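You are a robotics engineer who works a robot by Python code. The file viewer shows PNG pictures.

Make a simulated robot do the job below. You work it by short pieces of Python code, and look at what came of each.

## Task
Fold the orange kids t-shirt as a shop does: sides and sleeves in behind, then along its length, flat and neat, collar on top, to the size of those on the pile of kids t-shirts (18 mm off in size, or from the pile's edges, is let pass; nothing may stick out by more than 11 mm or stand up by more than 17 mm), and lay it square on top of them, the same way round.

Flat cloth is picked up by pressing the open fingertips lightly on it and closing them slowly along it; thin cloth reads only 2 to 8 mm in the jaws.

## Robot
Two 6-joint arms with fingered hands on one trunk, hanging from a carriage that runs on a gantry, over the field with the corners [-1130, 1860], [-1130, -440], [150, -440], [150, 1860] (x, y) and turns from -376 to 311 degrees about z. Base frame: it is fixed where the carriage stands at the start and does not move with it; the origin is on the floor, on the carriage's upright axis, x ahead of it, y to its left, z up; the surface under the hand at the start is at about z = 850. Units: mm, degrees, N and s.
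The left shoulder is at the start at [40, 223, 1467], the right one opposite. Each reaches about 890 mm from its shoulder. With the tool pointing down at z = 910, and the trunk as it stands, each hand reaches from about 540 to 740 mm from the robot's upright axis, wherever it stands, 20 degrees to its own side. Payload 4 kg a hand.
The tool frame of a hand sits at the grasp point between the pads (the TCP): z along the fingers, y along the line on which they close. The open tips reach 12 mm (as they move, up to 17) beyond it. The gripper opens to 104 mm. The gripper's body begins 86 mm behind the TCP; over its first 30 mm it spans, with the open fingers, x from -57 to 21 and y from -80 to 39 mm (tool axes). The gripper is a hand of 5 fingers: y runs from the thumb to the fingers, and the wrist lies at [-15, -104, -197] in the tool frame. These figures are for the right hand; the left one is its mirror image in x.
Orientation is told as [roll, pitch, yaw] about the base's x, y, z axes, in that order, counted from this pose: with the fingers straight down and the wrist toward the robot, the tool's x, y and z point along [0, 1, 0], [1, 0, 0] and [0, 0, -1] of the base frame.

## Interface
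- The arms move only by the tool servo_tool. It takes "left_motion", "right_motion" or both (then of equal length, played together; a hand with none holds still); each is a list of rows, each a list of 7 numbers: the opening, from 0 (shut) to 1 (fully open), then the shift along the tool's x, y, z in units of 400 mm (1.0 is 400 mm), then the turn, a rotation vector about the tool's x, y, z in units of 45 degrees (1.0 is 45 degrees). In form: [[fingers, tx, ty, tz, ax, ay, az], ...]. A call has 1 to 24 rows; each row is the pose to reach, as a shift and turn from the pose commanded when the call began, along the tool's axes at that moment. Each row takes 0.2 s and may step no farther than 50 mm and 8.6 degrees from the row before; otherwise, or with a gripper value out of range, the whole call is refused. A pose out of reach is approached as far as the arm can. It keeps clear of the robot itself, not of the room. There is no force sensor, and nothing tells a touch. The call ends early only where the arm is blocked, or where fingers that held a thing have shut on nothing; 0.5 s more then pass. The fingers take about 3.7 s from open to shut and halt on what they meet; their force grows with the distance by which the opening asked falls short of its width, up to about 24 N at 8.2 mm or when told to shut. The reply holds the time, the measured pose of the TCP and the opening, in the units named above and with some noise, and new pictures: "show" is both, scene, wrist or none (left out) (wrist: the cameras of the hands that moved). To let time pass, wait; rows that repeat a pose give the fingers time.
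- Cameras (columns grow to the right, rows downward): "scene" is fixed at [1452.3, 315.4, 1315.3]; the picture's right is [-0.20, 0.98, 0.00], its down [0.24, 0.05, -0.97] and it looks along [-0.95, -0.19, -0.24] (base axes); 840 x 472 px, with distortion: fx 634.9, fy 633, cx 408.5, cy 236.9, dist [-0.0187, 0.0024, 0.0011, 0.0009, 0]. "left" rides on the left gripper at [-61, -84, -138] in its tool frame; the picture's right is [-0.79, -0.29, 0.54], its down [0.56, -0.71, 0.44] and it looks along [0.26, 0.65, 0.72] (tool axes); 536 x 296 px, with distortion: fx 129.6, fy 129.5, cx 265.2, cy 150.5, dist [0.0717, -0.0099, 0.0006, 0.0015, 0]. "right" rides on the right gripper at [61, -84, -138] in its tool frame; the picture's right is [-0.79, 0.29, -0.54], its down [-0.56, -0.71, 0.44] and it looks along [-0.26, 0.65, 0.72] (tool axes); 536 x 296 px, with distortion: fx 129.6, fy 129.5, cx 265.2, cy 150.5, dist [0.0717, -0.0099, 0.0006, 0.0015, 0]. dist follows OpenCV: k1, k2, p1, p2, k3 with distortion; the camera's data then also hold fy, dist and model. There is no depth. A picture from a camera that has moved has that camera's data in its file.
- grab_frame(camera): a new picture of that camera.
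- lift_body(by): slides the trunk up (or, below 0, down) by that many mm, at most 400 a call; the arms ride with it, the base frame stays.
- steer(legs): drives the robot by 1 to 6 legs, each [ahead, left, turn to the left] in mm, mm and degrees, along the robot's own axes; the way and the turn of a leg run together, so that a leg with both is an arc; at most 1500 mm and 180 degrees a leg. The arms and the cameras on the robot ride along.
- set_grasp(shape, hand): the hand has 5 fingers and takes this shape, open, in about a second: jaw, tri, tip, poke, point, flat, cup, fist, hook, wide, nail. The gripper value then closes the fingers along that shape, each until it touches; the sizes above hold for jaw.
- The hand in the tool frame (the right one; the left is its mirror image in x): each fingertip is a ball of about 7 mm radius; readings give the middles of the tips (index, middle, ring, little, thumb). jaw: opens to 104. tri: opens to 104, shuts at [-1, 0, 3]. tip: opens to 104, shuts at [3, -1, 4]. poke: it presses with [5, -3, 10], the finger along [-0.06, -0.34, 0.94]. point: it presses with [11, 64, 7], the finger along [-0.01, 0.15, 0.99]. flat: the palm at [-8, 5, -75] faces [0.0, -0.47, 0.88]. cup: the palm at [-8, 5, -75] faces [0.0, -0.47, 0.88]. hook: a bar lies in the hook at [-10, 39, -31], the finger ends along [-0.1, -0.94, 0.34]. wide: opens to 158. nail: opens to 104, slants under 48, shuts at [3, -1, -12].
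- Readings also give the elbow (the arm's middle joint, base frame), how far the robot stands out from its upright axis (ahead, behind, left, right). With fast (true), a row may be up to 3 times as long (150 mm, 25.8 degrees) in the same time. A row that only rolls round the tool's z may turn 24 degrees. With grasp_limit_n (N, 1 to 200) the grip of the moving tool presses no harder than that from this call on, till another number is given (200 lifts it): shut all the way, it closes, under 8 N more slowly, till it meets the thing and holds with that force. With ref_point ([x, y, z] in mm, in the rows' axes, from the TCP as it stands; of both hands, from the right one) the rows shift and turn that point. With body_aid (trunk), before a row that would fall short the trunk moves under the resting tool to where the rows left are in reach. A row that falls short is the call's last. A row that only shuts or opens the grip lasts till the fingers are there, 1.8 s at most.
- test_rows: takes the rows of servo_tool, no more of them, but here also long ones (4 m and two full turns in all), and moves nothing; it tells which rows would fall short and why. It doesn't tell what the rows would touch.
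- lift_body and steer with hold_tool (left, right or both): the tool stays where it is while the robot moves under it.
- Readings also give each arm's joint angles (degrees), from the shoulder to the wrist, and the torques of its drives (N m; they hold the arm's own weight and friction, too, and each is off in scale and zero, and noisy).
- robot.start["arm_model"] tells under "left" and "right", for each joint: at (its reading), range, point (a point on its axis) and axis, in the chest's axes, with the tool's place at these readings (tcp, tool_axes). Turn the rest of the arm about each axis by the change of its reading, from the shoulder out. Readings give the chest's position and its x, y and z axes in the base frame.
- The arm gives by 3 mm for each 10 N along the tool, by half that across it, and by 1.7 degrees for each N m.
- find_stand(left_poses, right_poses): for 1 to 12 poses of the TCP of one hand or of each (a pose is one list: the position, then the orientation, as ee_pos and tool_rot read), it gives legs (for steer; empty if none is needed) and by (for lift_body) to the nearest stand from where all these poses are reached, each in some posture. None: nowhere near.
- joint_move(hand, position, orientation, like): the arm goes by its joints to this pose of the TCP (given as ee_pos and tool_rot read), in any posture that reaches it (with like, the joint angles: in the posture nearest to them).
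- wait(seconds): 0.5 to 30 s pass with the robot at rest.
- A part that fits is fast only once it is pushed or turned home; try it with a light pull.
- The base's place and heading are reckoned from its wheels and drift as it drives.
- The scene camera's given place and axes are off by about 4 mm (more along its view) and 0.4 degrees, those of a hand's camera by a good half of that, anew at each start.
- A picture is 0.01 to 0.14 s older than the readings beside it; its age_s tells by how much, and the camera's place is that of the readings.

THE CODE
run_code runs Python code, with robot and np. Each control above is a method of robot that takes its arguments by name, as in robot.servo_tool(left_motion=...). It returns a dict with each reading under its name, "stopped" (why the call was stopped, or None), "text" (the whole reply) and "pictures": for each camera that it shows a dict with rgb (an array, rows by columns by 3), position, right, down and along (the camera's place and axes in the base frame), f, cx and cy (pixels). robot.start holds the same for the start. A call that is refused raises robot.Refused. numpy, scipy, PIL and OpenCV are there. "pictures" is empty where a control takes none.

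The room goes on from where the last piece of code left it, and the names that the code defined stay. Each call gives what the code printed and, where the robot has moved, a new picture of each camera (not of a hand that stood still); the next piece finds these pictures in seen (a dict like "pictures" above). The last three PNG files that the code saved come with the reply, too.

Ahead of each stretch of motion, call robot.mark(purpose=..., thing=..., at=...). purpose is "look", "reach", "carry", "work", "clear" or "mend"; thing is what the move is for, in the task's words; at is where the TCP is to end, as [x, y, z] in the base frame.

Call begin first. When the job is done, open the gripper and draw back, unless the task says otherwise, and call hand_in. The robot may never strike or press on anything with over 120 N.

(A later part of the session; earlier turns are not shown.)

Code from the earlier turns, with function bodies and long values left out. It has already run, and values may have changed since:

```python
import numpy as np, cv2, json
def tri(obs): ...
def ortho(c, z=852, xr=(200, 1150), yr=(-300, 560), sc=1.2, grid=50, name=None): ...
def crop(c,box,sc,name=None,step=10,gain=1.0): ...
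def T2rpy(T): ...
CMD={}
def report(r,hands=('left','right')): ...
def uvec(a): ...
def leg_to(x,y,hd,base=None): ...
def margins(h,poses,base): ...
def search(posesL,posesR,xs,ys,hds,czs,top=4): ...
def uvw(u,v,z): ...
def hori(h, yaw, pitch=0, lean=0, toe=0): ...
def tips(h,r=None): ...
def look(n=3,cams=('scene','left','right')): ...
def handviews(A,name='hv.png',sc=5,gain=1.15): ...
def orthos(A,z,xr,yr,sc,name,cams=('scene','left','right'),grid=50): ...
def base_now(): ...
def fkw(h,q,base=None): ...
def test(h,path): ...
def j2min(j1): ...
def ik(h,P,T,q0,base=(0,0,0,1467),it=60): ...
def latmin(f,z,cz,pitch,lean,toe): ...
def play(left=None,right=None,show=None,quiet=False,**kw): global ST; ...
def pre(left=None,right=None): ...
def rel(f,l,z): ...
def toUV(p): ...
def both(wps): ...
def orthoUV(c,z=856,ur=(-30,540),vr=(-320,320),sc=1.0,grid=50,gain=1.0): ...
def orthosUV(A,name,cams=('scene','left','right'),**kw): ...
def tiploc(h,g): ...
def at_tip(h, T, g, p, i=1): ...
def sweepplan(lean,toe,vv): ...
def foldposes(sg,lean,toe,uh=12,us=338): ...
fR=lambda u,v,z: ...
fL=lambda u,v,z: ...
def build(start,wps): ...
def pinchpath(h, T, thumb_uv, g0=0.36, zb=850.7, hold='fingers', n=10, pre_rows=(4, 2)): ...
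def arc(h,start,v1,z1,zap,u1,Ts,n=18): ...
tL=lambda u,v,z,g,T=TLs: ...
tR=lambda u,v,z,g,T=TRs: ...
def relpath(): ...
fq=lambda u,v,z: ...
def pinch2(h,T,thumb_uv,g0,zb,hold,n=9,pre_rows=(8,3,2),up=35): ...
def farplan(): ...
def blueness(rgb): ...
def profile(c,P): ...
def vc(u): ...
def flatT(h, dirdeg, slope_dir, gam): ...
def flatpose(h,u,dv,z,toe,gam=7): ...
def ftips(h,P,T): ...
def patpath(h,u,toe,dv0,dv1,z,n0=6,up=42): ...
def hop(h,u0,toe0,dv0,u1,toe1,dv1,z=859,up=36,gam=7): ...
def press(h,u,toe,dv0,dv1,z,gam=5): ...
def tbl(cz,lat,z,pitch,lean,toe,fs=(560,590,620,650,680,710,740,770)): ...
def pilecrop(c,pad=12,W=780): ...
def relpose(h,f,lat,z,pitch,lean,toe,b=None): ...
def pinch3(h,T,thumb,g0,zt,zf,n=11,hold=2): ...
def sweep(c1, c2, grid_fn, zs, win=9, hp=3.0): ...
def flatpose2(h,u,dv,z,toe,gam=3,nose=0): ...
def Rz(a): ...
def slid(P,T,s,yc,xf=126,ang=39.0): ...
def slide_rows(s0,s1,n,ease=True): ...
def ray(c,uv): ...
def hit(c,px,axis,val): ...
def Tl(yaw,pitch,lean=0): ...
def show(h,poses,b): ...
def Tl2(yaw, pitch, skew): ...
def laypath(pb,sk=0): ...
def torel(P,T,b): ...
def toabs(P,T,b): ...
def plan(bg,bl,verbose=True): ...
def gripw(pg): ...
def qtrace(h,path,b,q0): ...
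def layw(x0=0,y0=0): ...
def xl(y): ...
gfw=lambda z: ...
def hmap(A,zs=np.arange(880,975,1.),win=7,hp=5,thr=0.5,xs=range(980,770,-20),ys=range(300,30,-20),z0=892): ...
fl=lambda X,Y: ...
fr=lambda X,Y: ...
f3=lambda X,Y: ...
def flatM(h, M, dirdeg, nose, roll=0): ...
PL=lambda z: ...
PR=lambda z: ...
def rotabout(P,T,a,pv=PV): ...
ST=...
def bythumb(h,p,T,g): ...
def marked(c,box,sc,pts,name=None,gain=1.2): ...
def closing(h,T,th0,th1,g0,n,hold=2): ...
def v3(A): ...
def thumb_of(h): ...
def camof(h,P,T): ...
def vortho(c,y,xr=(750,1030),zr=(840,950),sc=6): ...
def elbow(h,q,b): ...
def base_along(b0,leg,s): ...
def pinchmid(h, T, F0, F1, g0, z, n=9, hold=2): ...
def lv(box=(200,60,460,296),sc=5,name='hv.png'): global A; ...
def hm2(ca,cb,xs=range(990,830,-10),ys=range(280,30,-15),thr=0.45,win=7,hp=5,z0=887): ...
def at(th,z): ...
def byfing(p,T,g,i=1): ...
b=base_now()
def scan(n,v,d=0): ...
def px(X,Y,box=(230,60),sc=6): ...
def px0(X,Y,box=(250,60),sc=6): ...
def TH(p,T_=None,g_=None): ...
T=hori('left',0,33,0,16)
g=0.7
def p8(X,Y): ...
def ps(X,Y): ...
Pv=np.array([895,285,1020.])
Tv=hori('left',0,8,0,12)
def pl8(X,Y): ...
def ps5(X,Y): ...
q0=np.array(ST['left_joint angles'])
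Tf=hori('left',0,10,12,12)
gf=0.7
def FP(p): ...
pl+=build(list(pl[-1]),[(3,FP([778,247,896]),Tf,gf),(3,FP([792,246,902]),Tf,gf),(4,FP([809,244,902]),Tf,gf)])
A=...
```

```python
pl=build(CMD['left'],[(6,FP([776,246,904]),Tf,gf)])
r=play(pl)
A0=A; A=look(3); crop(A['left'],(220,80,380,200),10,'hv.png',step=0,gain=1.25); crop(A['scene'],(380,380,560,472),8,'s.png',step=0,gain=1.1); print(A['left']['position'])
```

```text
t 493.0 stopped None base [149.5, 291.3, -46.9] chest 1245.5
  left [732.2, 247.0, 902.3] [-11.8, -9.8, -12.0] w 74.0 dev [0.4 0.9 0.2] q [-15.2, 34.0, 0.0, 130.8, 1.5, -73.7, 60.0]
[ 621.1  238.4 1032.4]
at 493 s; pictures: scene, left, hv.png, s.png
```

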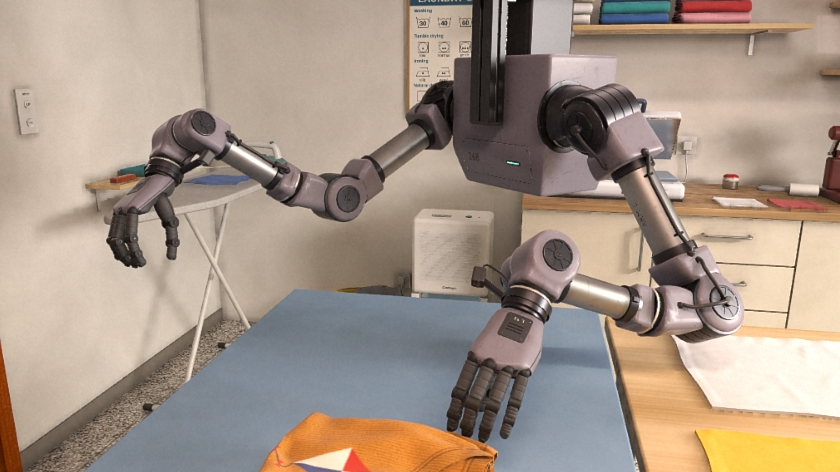

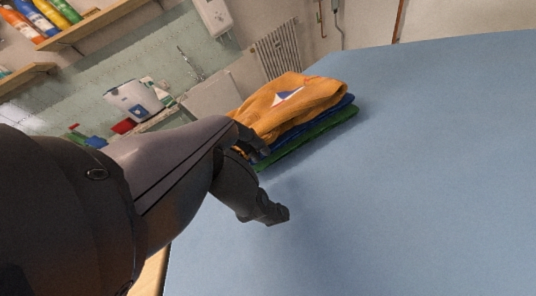

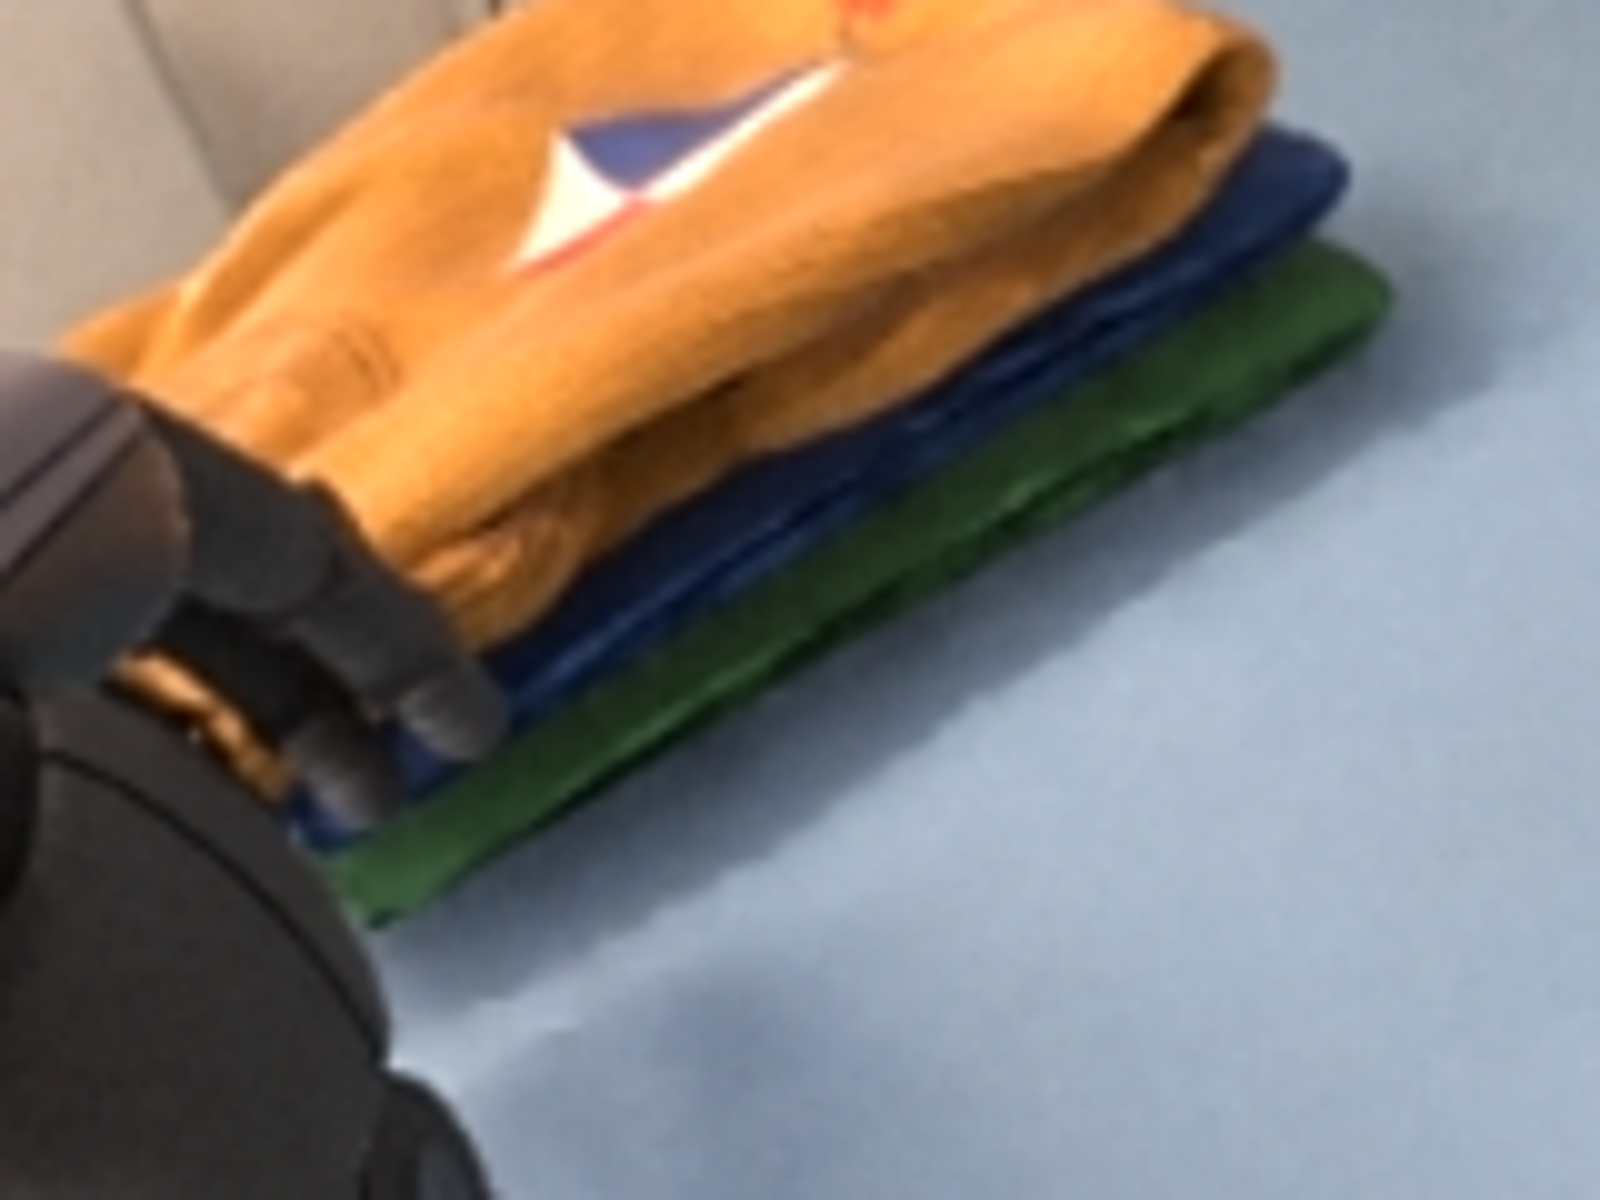

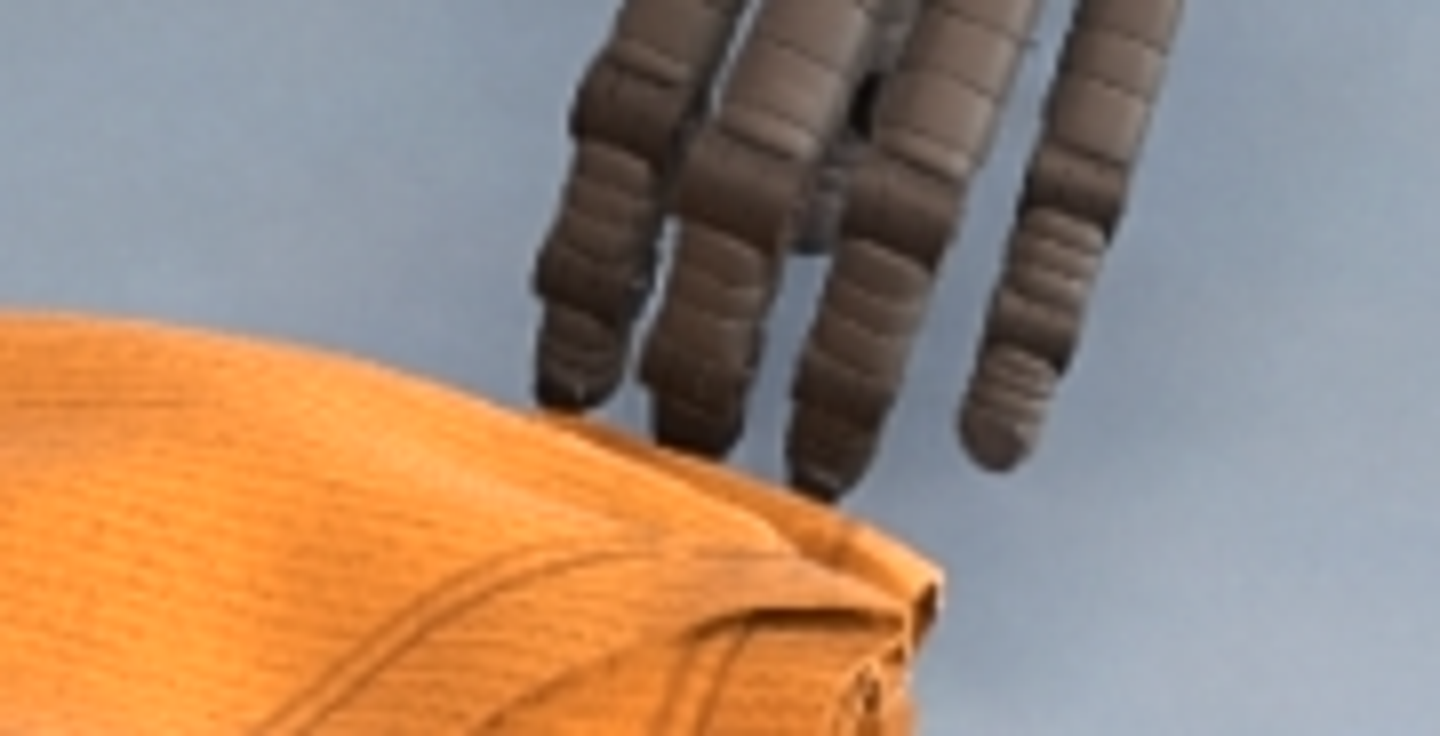

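```python
Pv=np.array([895,285,1020.]); Tv=hori('left',0,8,0,12)
robot.mark(purpose='mend',thing='orange kids t-shirt: rise over it to flatten it',at=[float(v) for v in Pv])
pl=build(CMD['left'],[(4,FP([780,248,950]),Tf,gf),(8,Pv,Tv,0.7)])
if pre(pl):
    r=play(pl)
    A0=A; A=look(3)
    crop(A['scene'],(240,370,540,472),5,'s.png',step=0,gain=1.1)
    crop(A['left'],(280,170,480,296),8,'hv.png',step=0,gain=1.15)
    ortho(A['left'],z=908,xr=(750,1020),yr=(0,320),sc=4,grid=25,name='o.png')
```

```text
left: rows 12 margin 8.1 at 4 q=[-12.  46.   0. 136.  10. -81.  67.] err 0.0 step 29.6mm 1.5deg dq 6.5 elbow z 966
t 495.8 stopped None base [149.5, 291.3, -46.9] chest 1245.5
  left [895.0, 285.2, 1020.2] [0.0, -7.9, -12.2] w 74.0 dev [0.  0.2 0.2] q [13.3, 53.0, 0.0, 111.5, 24.5, -85.8, 47.0]
at 496 s; pictures: scene, left, s.png, hv.png, o.png
```

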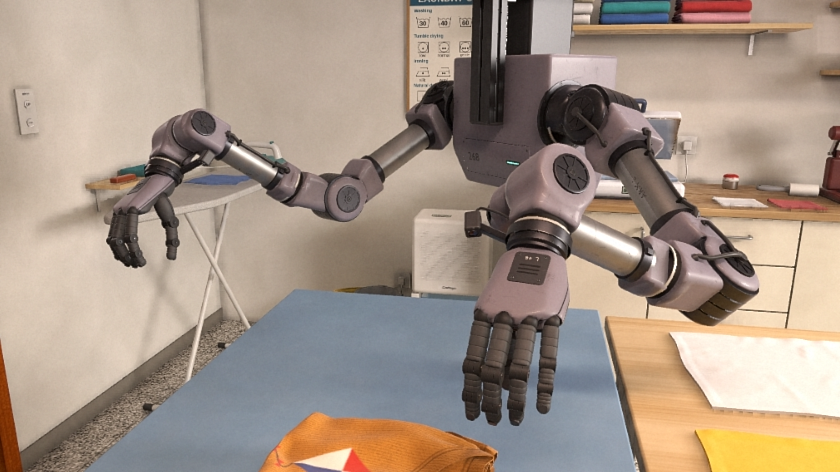

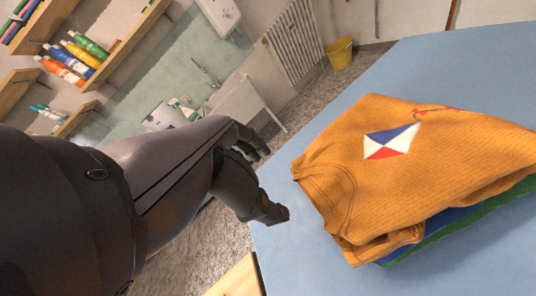

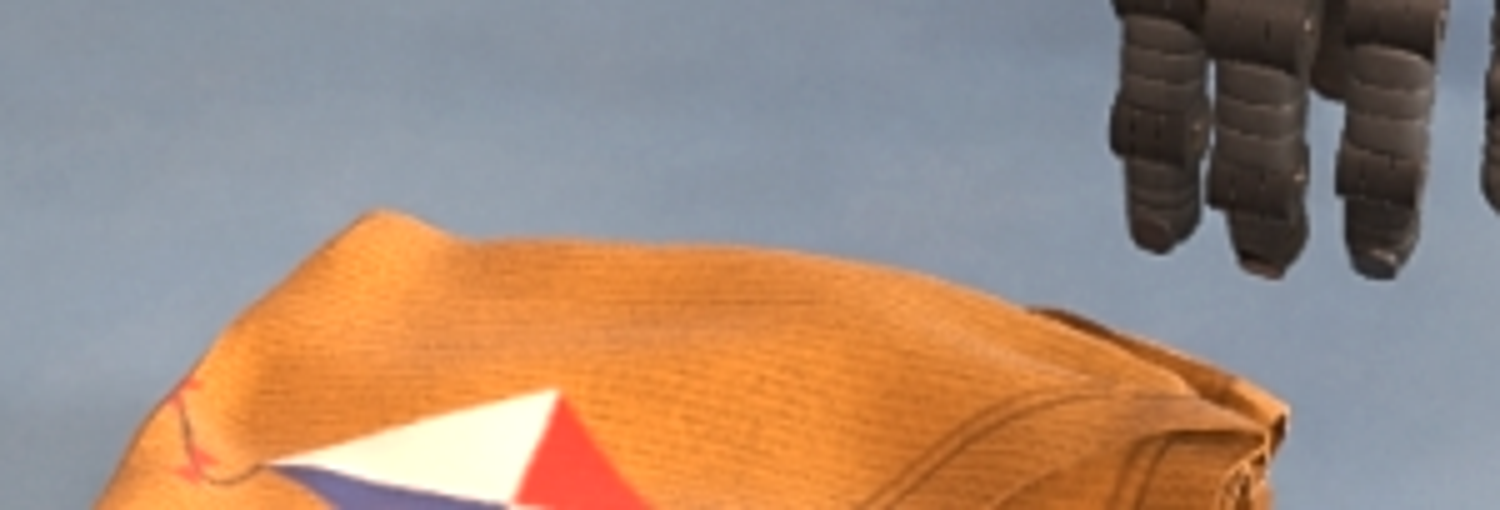

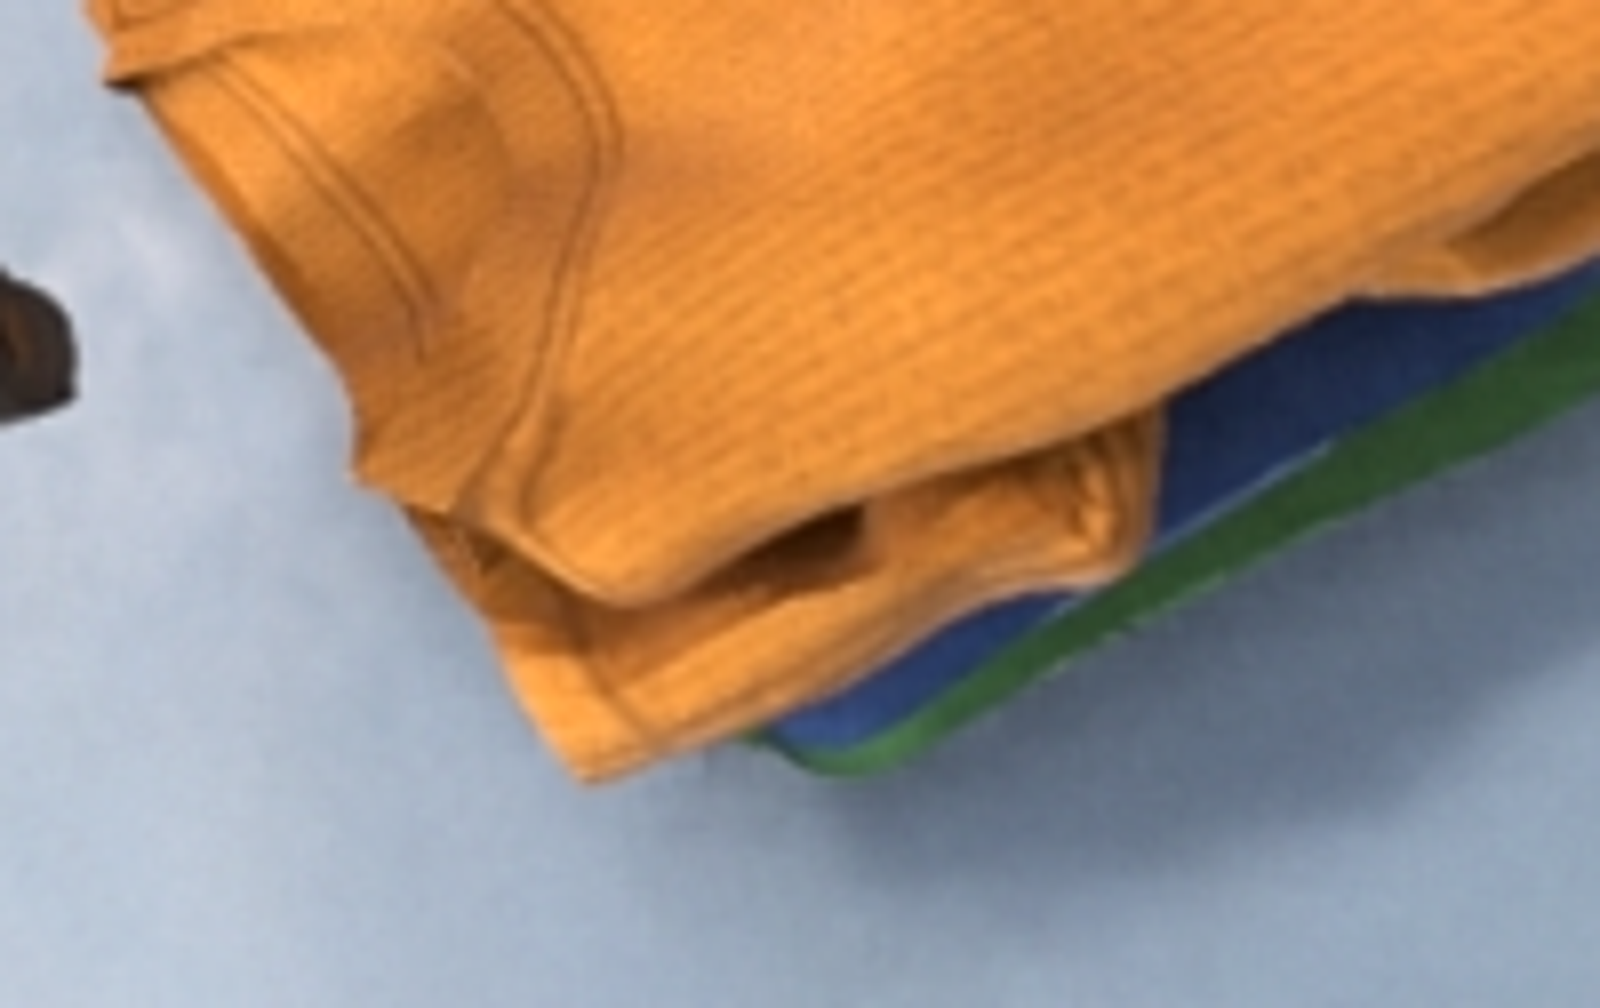

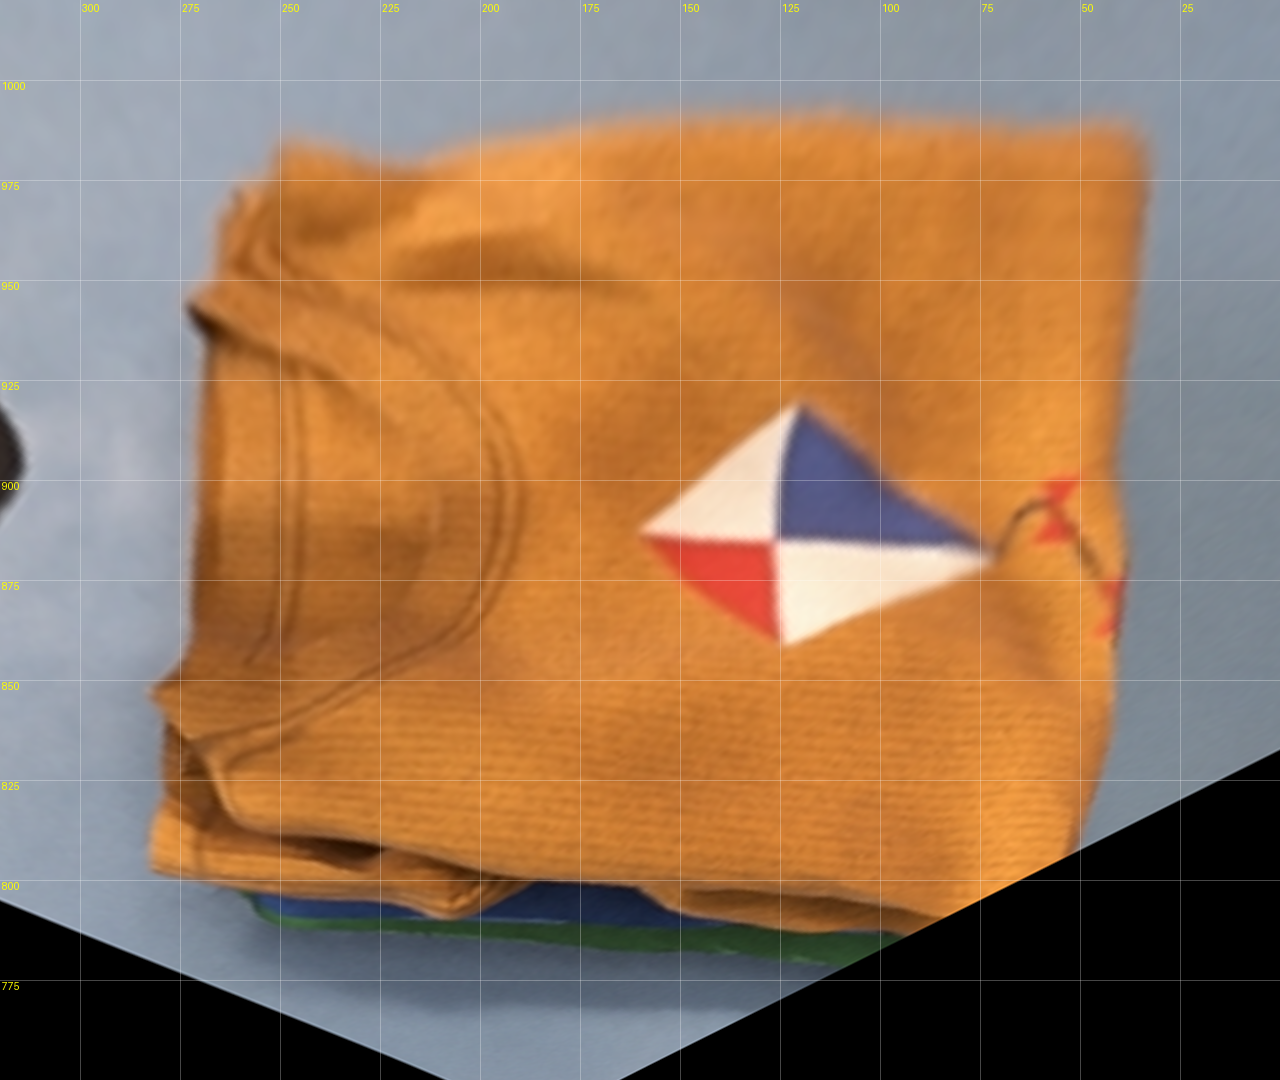

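```python
T=hori('left',0,7,4,10); g0=0.21
th0=np.array([799,244,897.5+7]); th1=np.array([803,244,898+7.])
P0=bythumb('left',th0,T,g0); print(np.round(P0+tiploc('left',g0)@T.T,1))
print(np.round(bythumb('left',th1,T,0.06)+tiploc('left',0.06)@T.T,1))
robot.mark(purpose='mend',thing='orange kids t-shirt: lay the near shoulder over the hem edge',at=[float(v) for v in P0])
pl=build(CMD['left'],[(9,P0+[4,2,34],T,g0),(5,P0,T,g0)])
if pre(pl):
    r=play(pl); print(np.round(tips('left'),1))
    A0=A; A=look(3); crop(A['left'],(220,120,380,250),10,'hv.png',step=0,gain=1.25); crop(A['scene'],(380,380,560,472),8,'s.png',step=0,gain=1.1);
```

```text
[[832.6 231.  908. ]
 [835.7 247.7 907.1]
 [838.6 265.  909.5]
 [841.9 285.5 920.5]
 [799.  244.  904.5]]
[[821.  234.4 906.4]
 [824.  250.4 905.3]
 [825.9 266.9 907.9]
 [829.8 286.6 918.8]
 [803.  244.  905. ]]
left: rows 14 margin 25.4 at 7 q=[  6.  37.   0. 119.   9. -88.  49.] err 0.0 step 15.7mm 0.5deg dq 2.7 elbow z 956
t 499.0 stopped None base [149.5, 291.3, -46.9] chest 1245.5
  left [816.1, 242.4, 910.1] [-3.9, -6.8, -10.2] w 21.1 dev [0.1 1.2 0.7] q [3.0, 32.4, 0.0, 115.8, 5.0, -82.5, 47.9]
[[833.5 232.2 908.8]
 [835.5 249.5 907.4]
 [840.5 266.5 910.7]
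 [842.2 285.9 921.7]
 [797.9 246.  904.7]]
at 499 s; pictures: scene, left, hv.png, s.png
```

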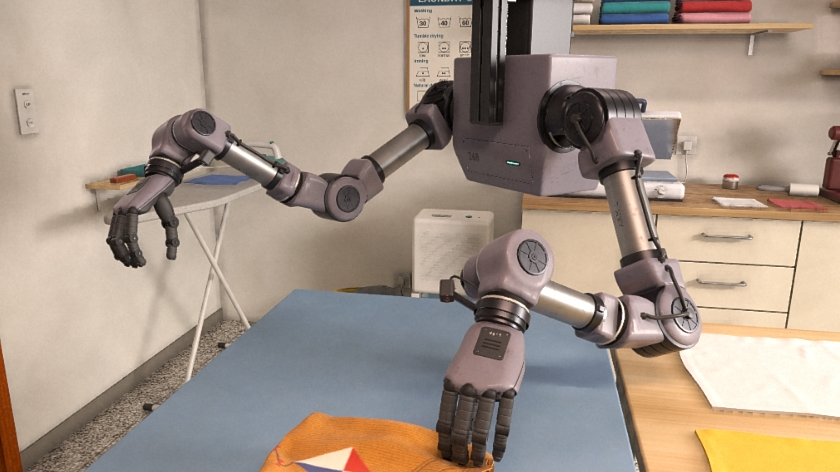

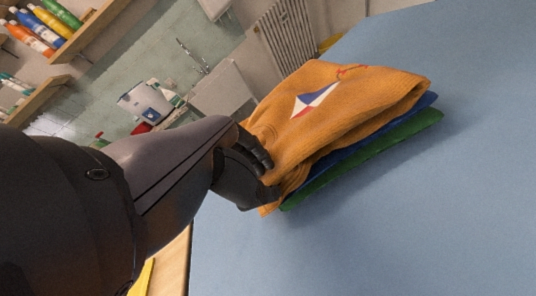

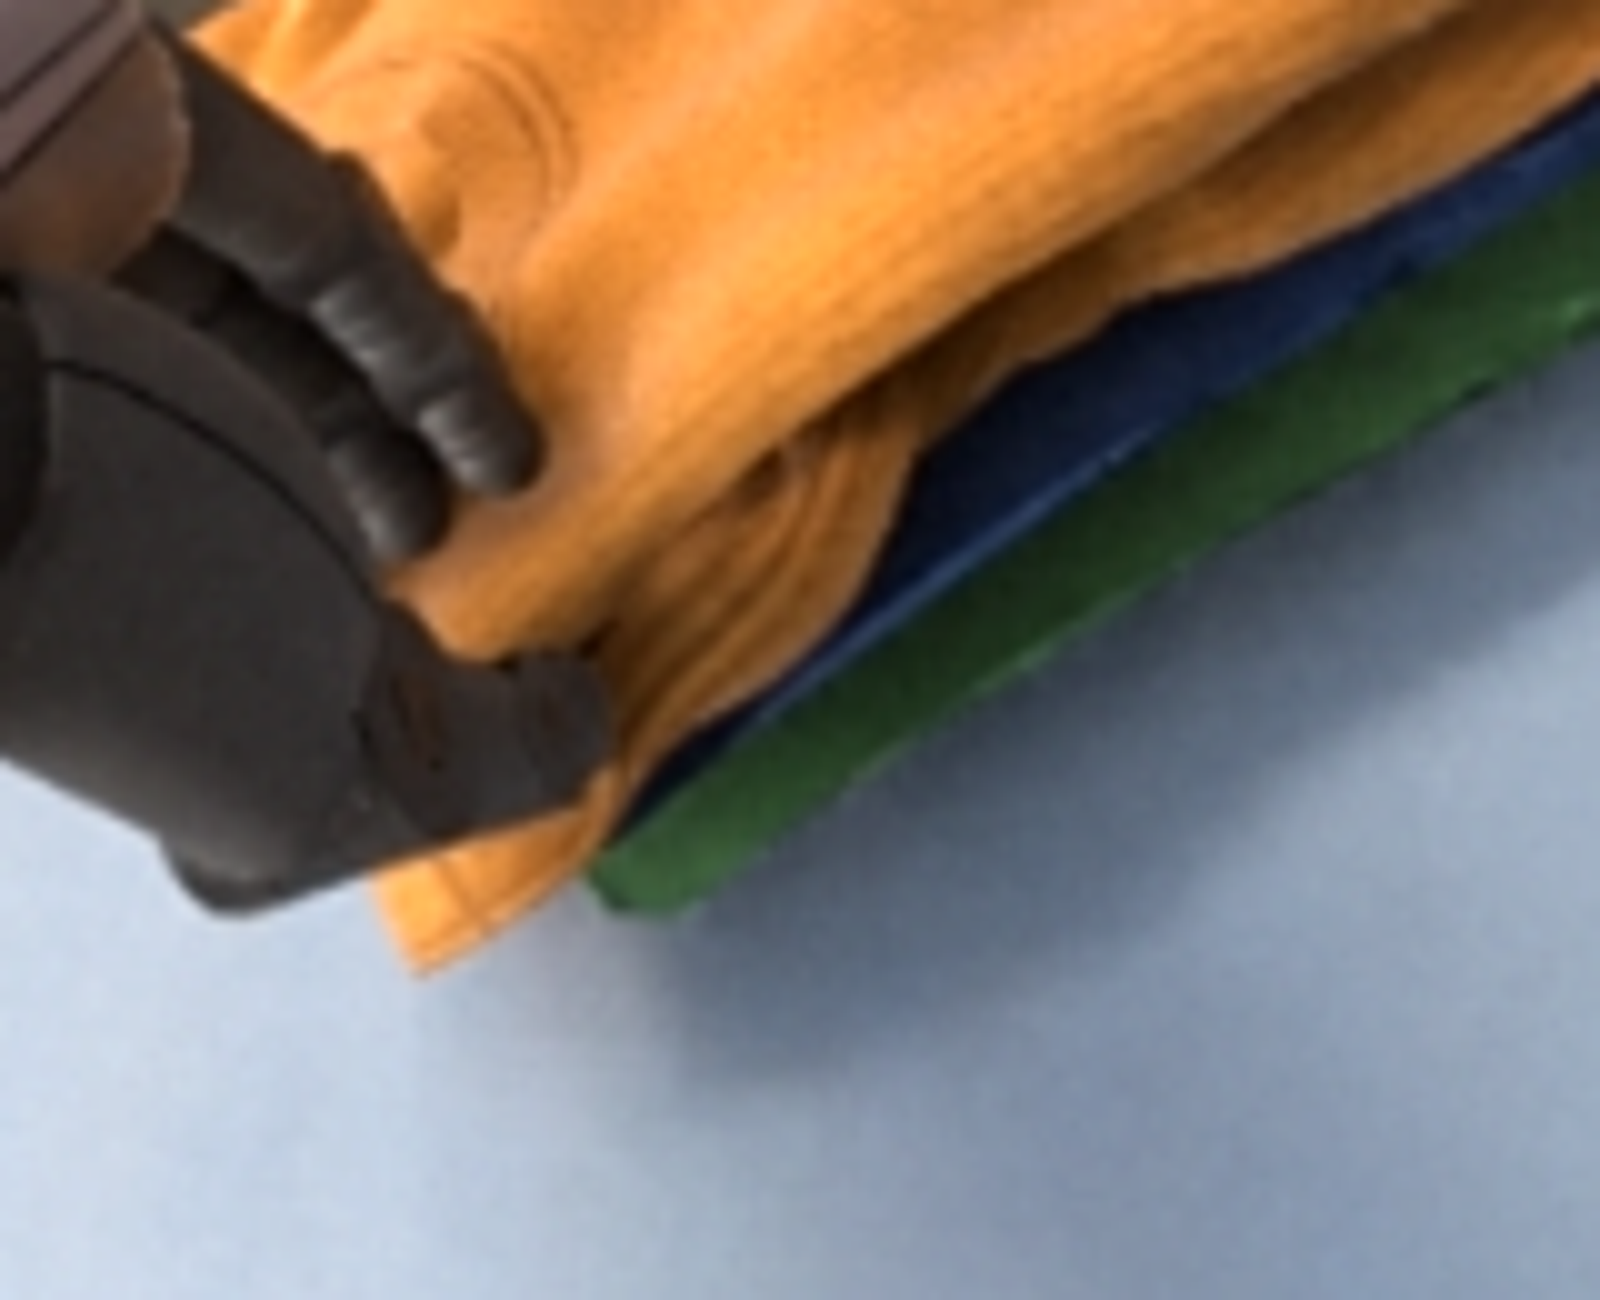

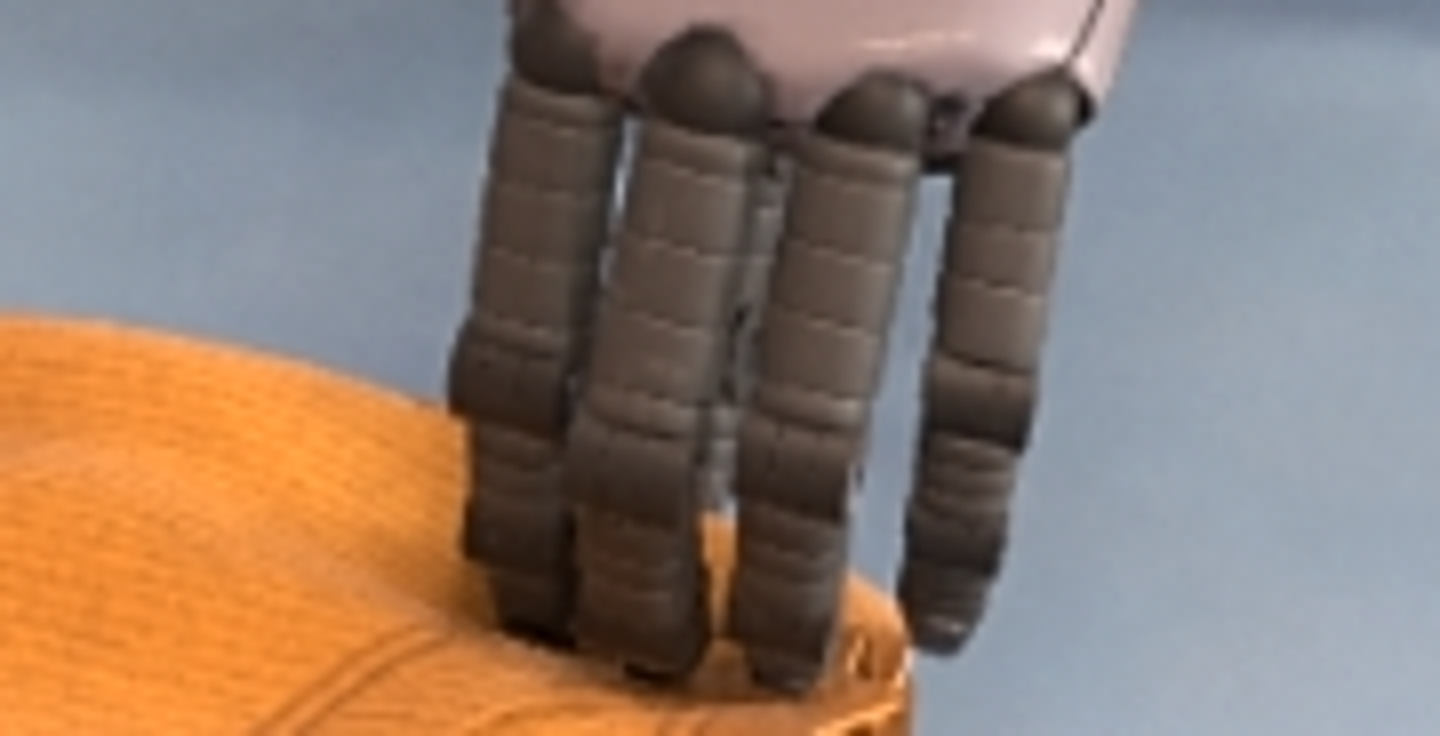

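```python
pl=closing('left',T,th0,th1,g0,6,3)
st=list(pl[-1])
pl+=build(st,[(4,st[0]+[-1,1,14],T,0)])
r=play(pl,grasp_limit_n=10); print(np.round(tips('left'),1))
A0=A; A=look(3); crop(A['left'],(220,120,380,250),10,'hv.png',step=0,gain=1.25); crop(A['scene'],(380,380,560,472),8,'s.png',step=0,gain=1.1);
```

```text
t 502.4 stopped None base [149.5, 291.3, -46.9] chest 1245.5
  left [810.9, 244.2, 923.0] [-3.9, -6.8, -10.2] w 11.5 dev [0.  0.6 0.3] q [3.0, 33.7, 0.0, 118.2, 6.1, -84.8, 48.8]
[[820.6 236.3 921.9]
 [823.  251.6 920.5]
 [824.4 268.5 921.9]
 [826.9 287.5 932.3]
 [805.7 244.  922.6]]
at 502 s; pictures: scene, left, hv.png, s.png
```

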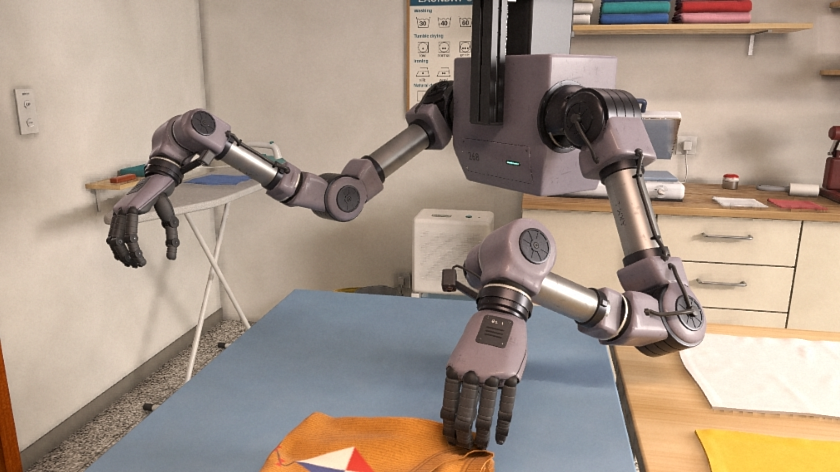

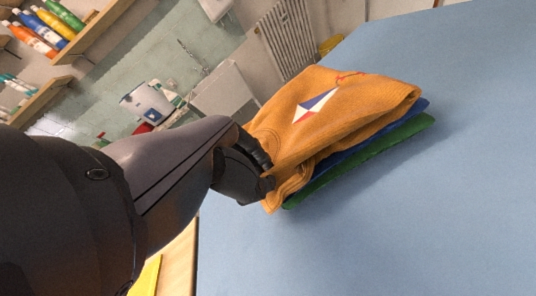

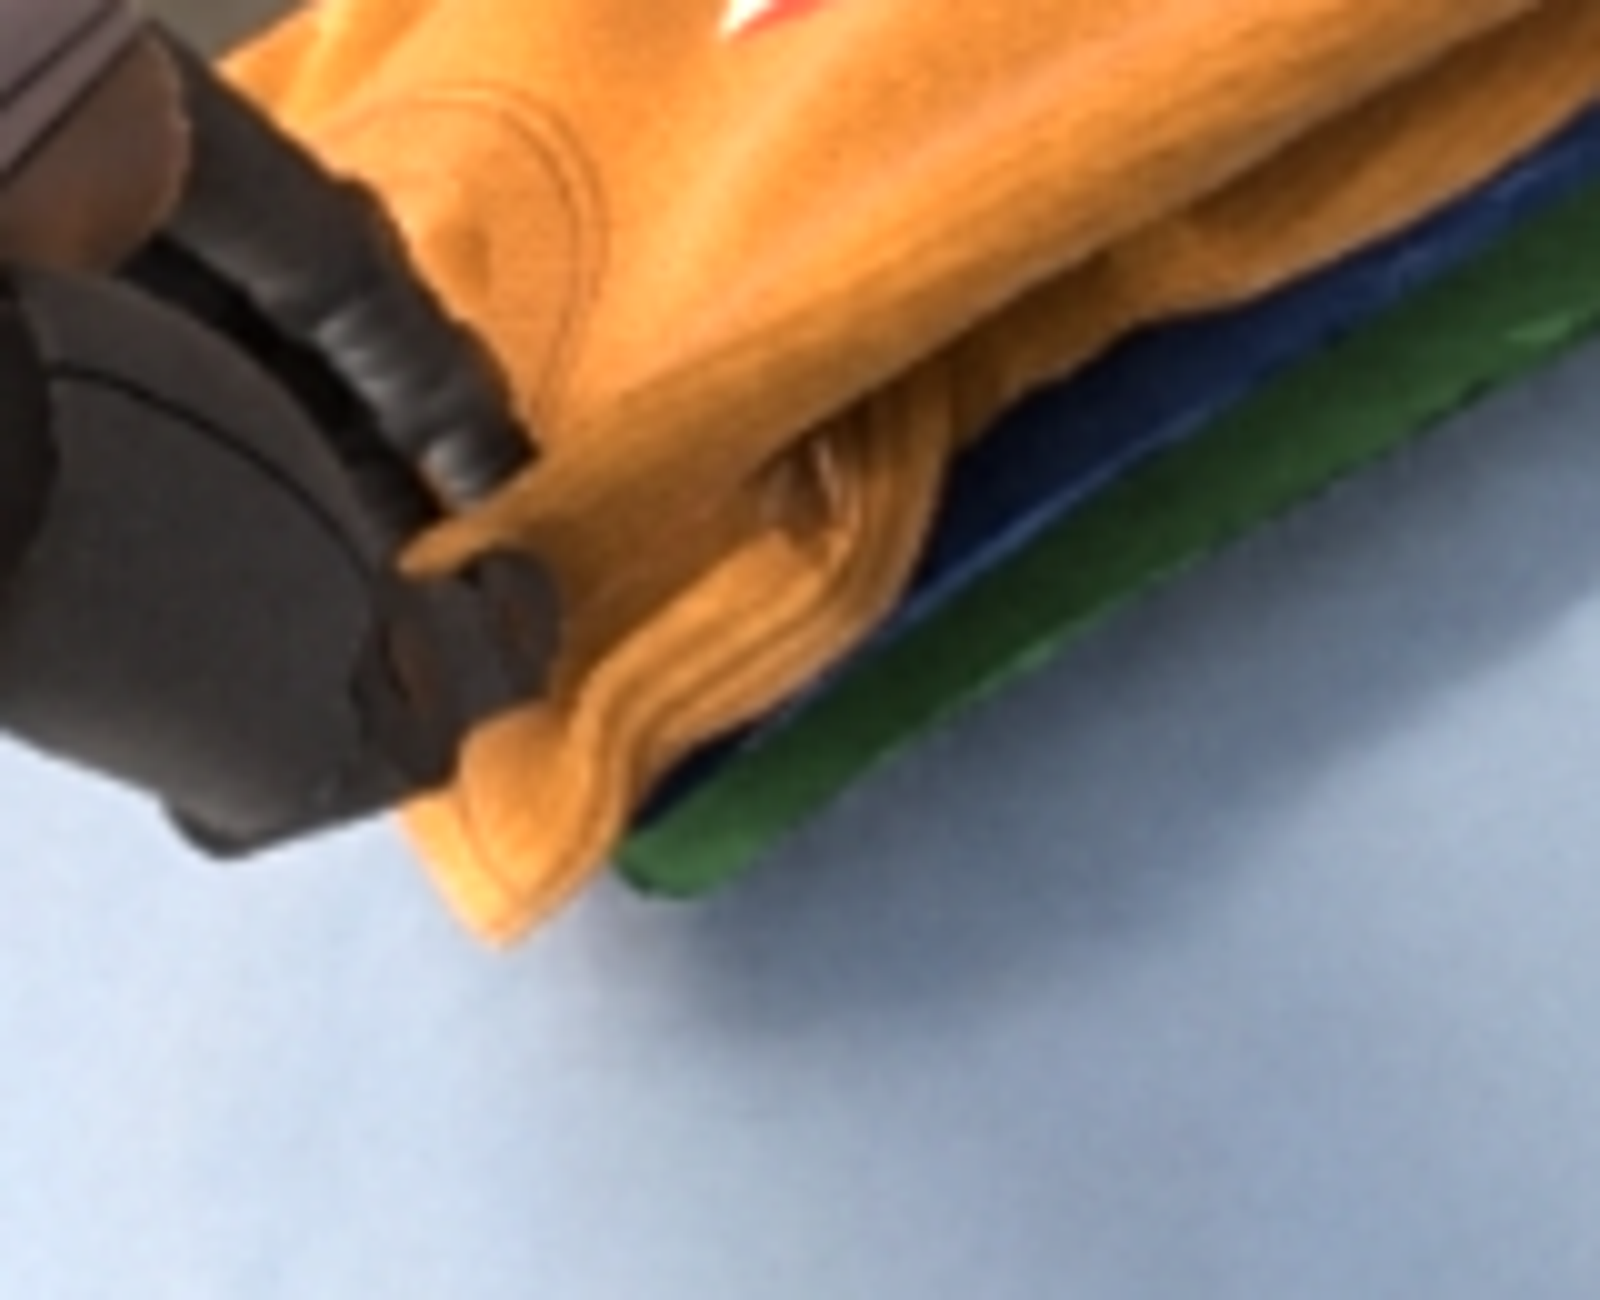

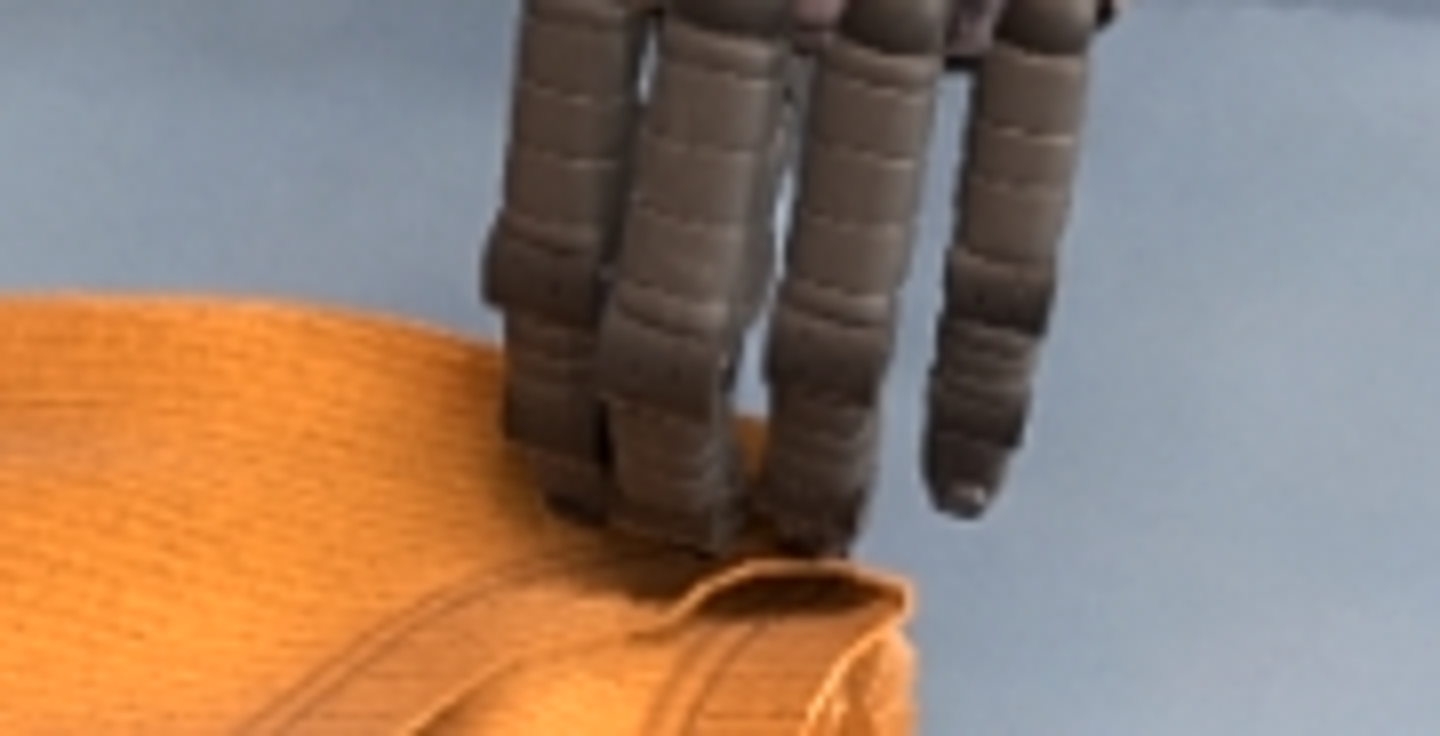

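```python
Pc=CMD['left'][0].copy()
pl=build(CMD['left'],[(5,Pc+[-6,7,7],T,0)])
r=play(pl); print(np.round(tips('left'),1))
A0=A; A=look(3); crop(A['left'],(220,120,380,250),10,'hv.png',step=0,gain=1.25); crop(A['scene'],(240,370,540,472),5,'s.png',step=0,gain=1.1);
crop(A['right'],(0,0,150,110),8,'o.png',step=0,gain=1.15);
```

```text
t 503.6 stopped None base [149.5, 291.3, -46.9] chest 1245.5
  left [804.7, 251.3, 929.7] [-3.9, -6.8, -10.1] w 11.5 dev [-0.2  0.7  0. ] q [1.2, 36.2, 0.0, 120.7, 7.6, -85.6, 51.1]
[[814.4 243.4 928.6]
 [816.8 258.8 927.2]
 [818.2 275.6 928.6]
 [820.6 294.7 939. ]
 [799.5 251.1 929.3]]
at 504 s; pictures: scene, left, hv.png, s.png, o.png
```

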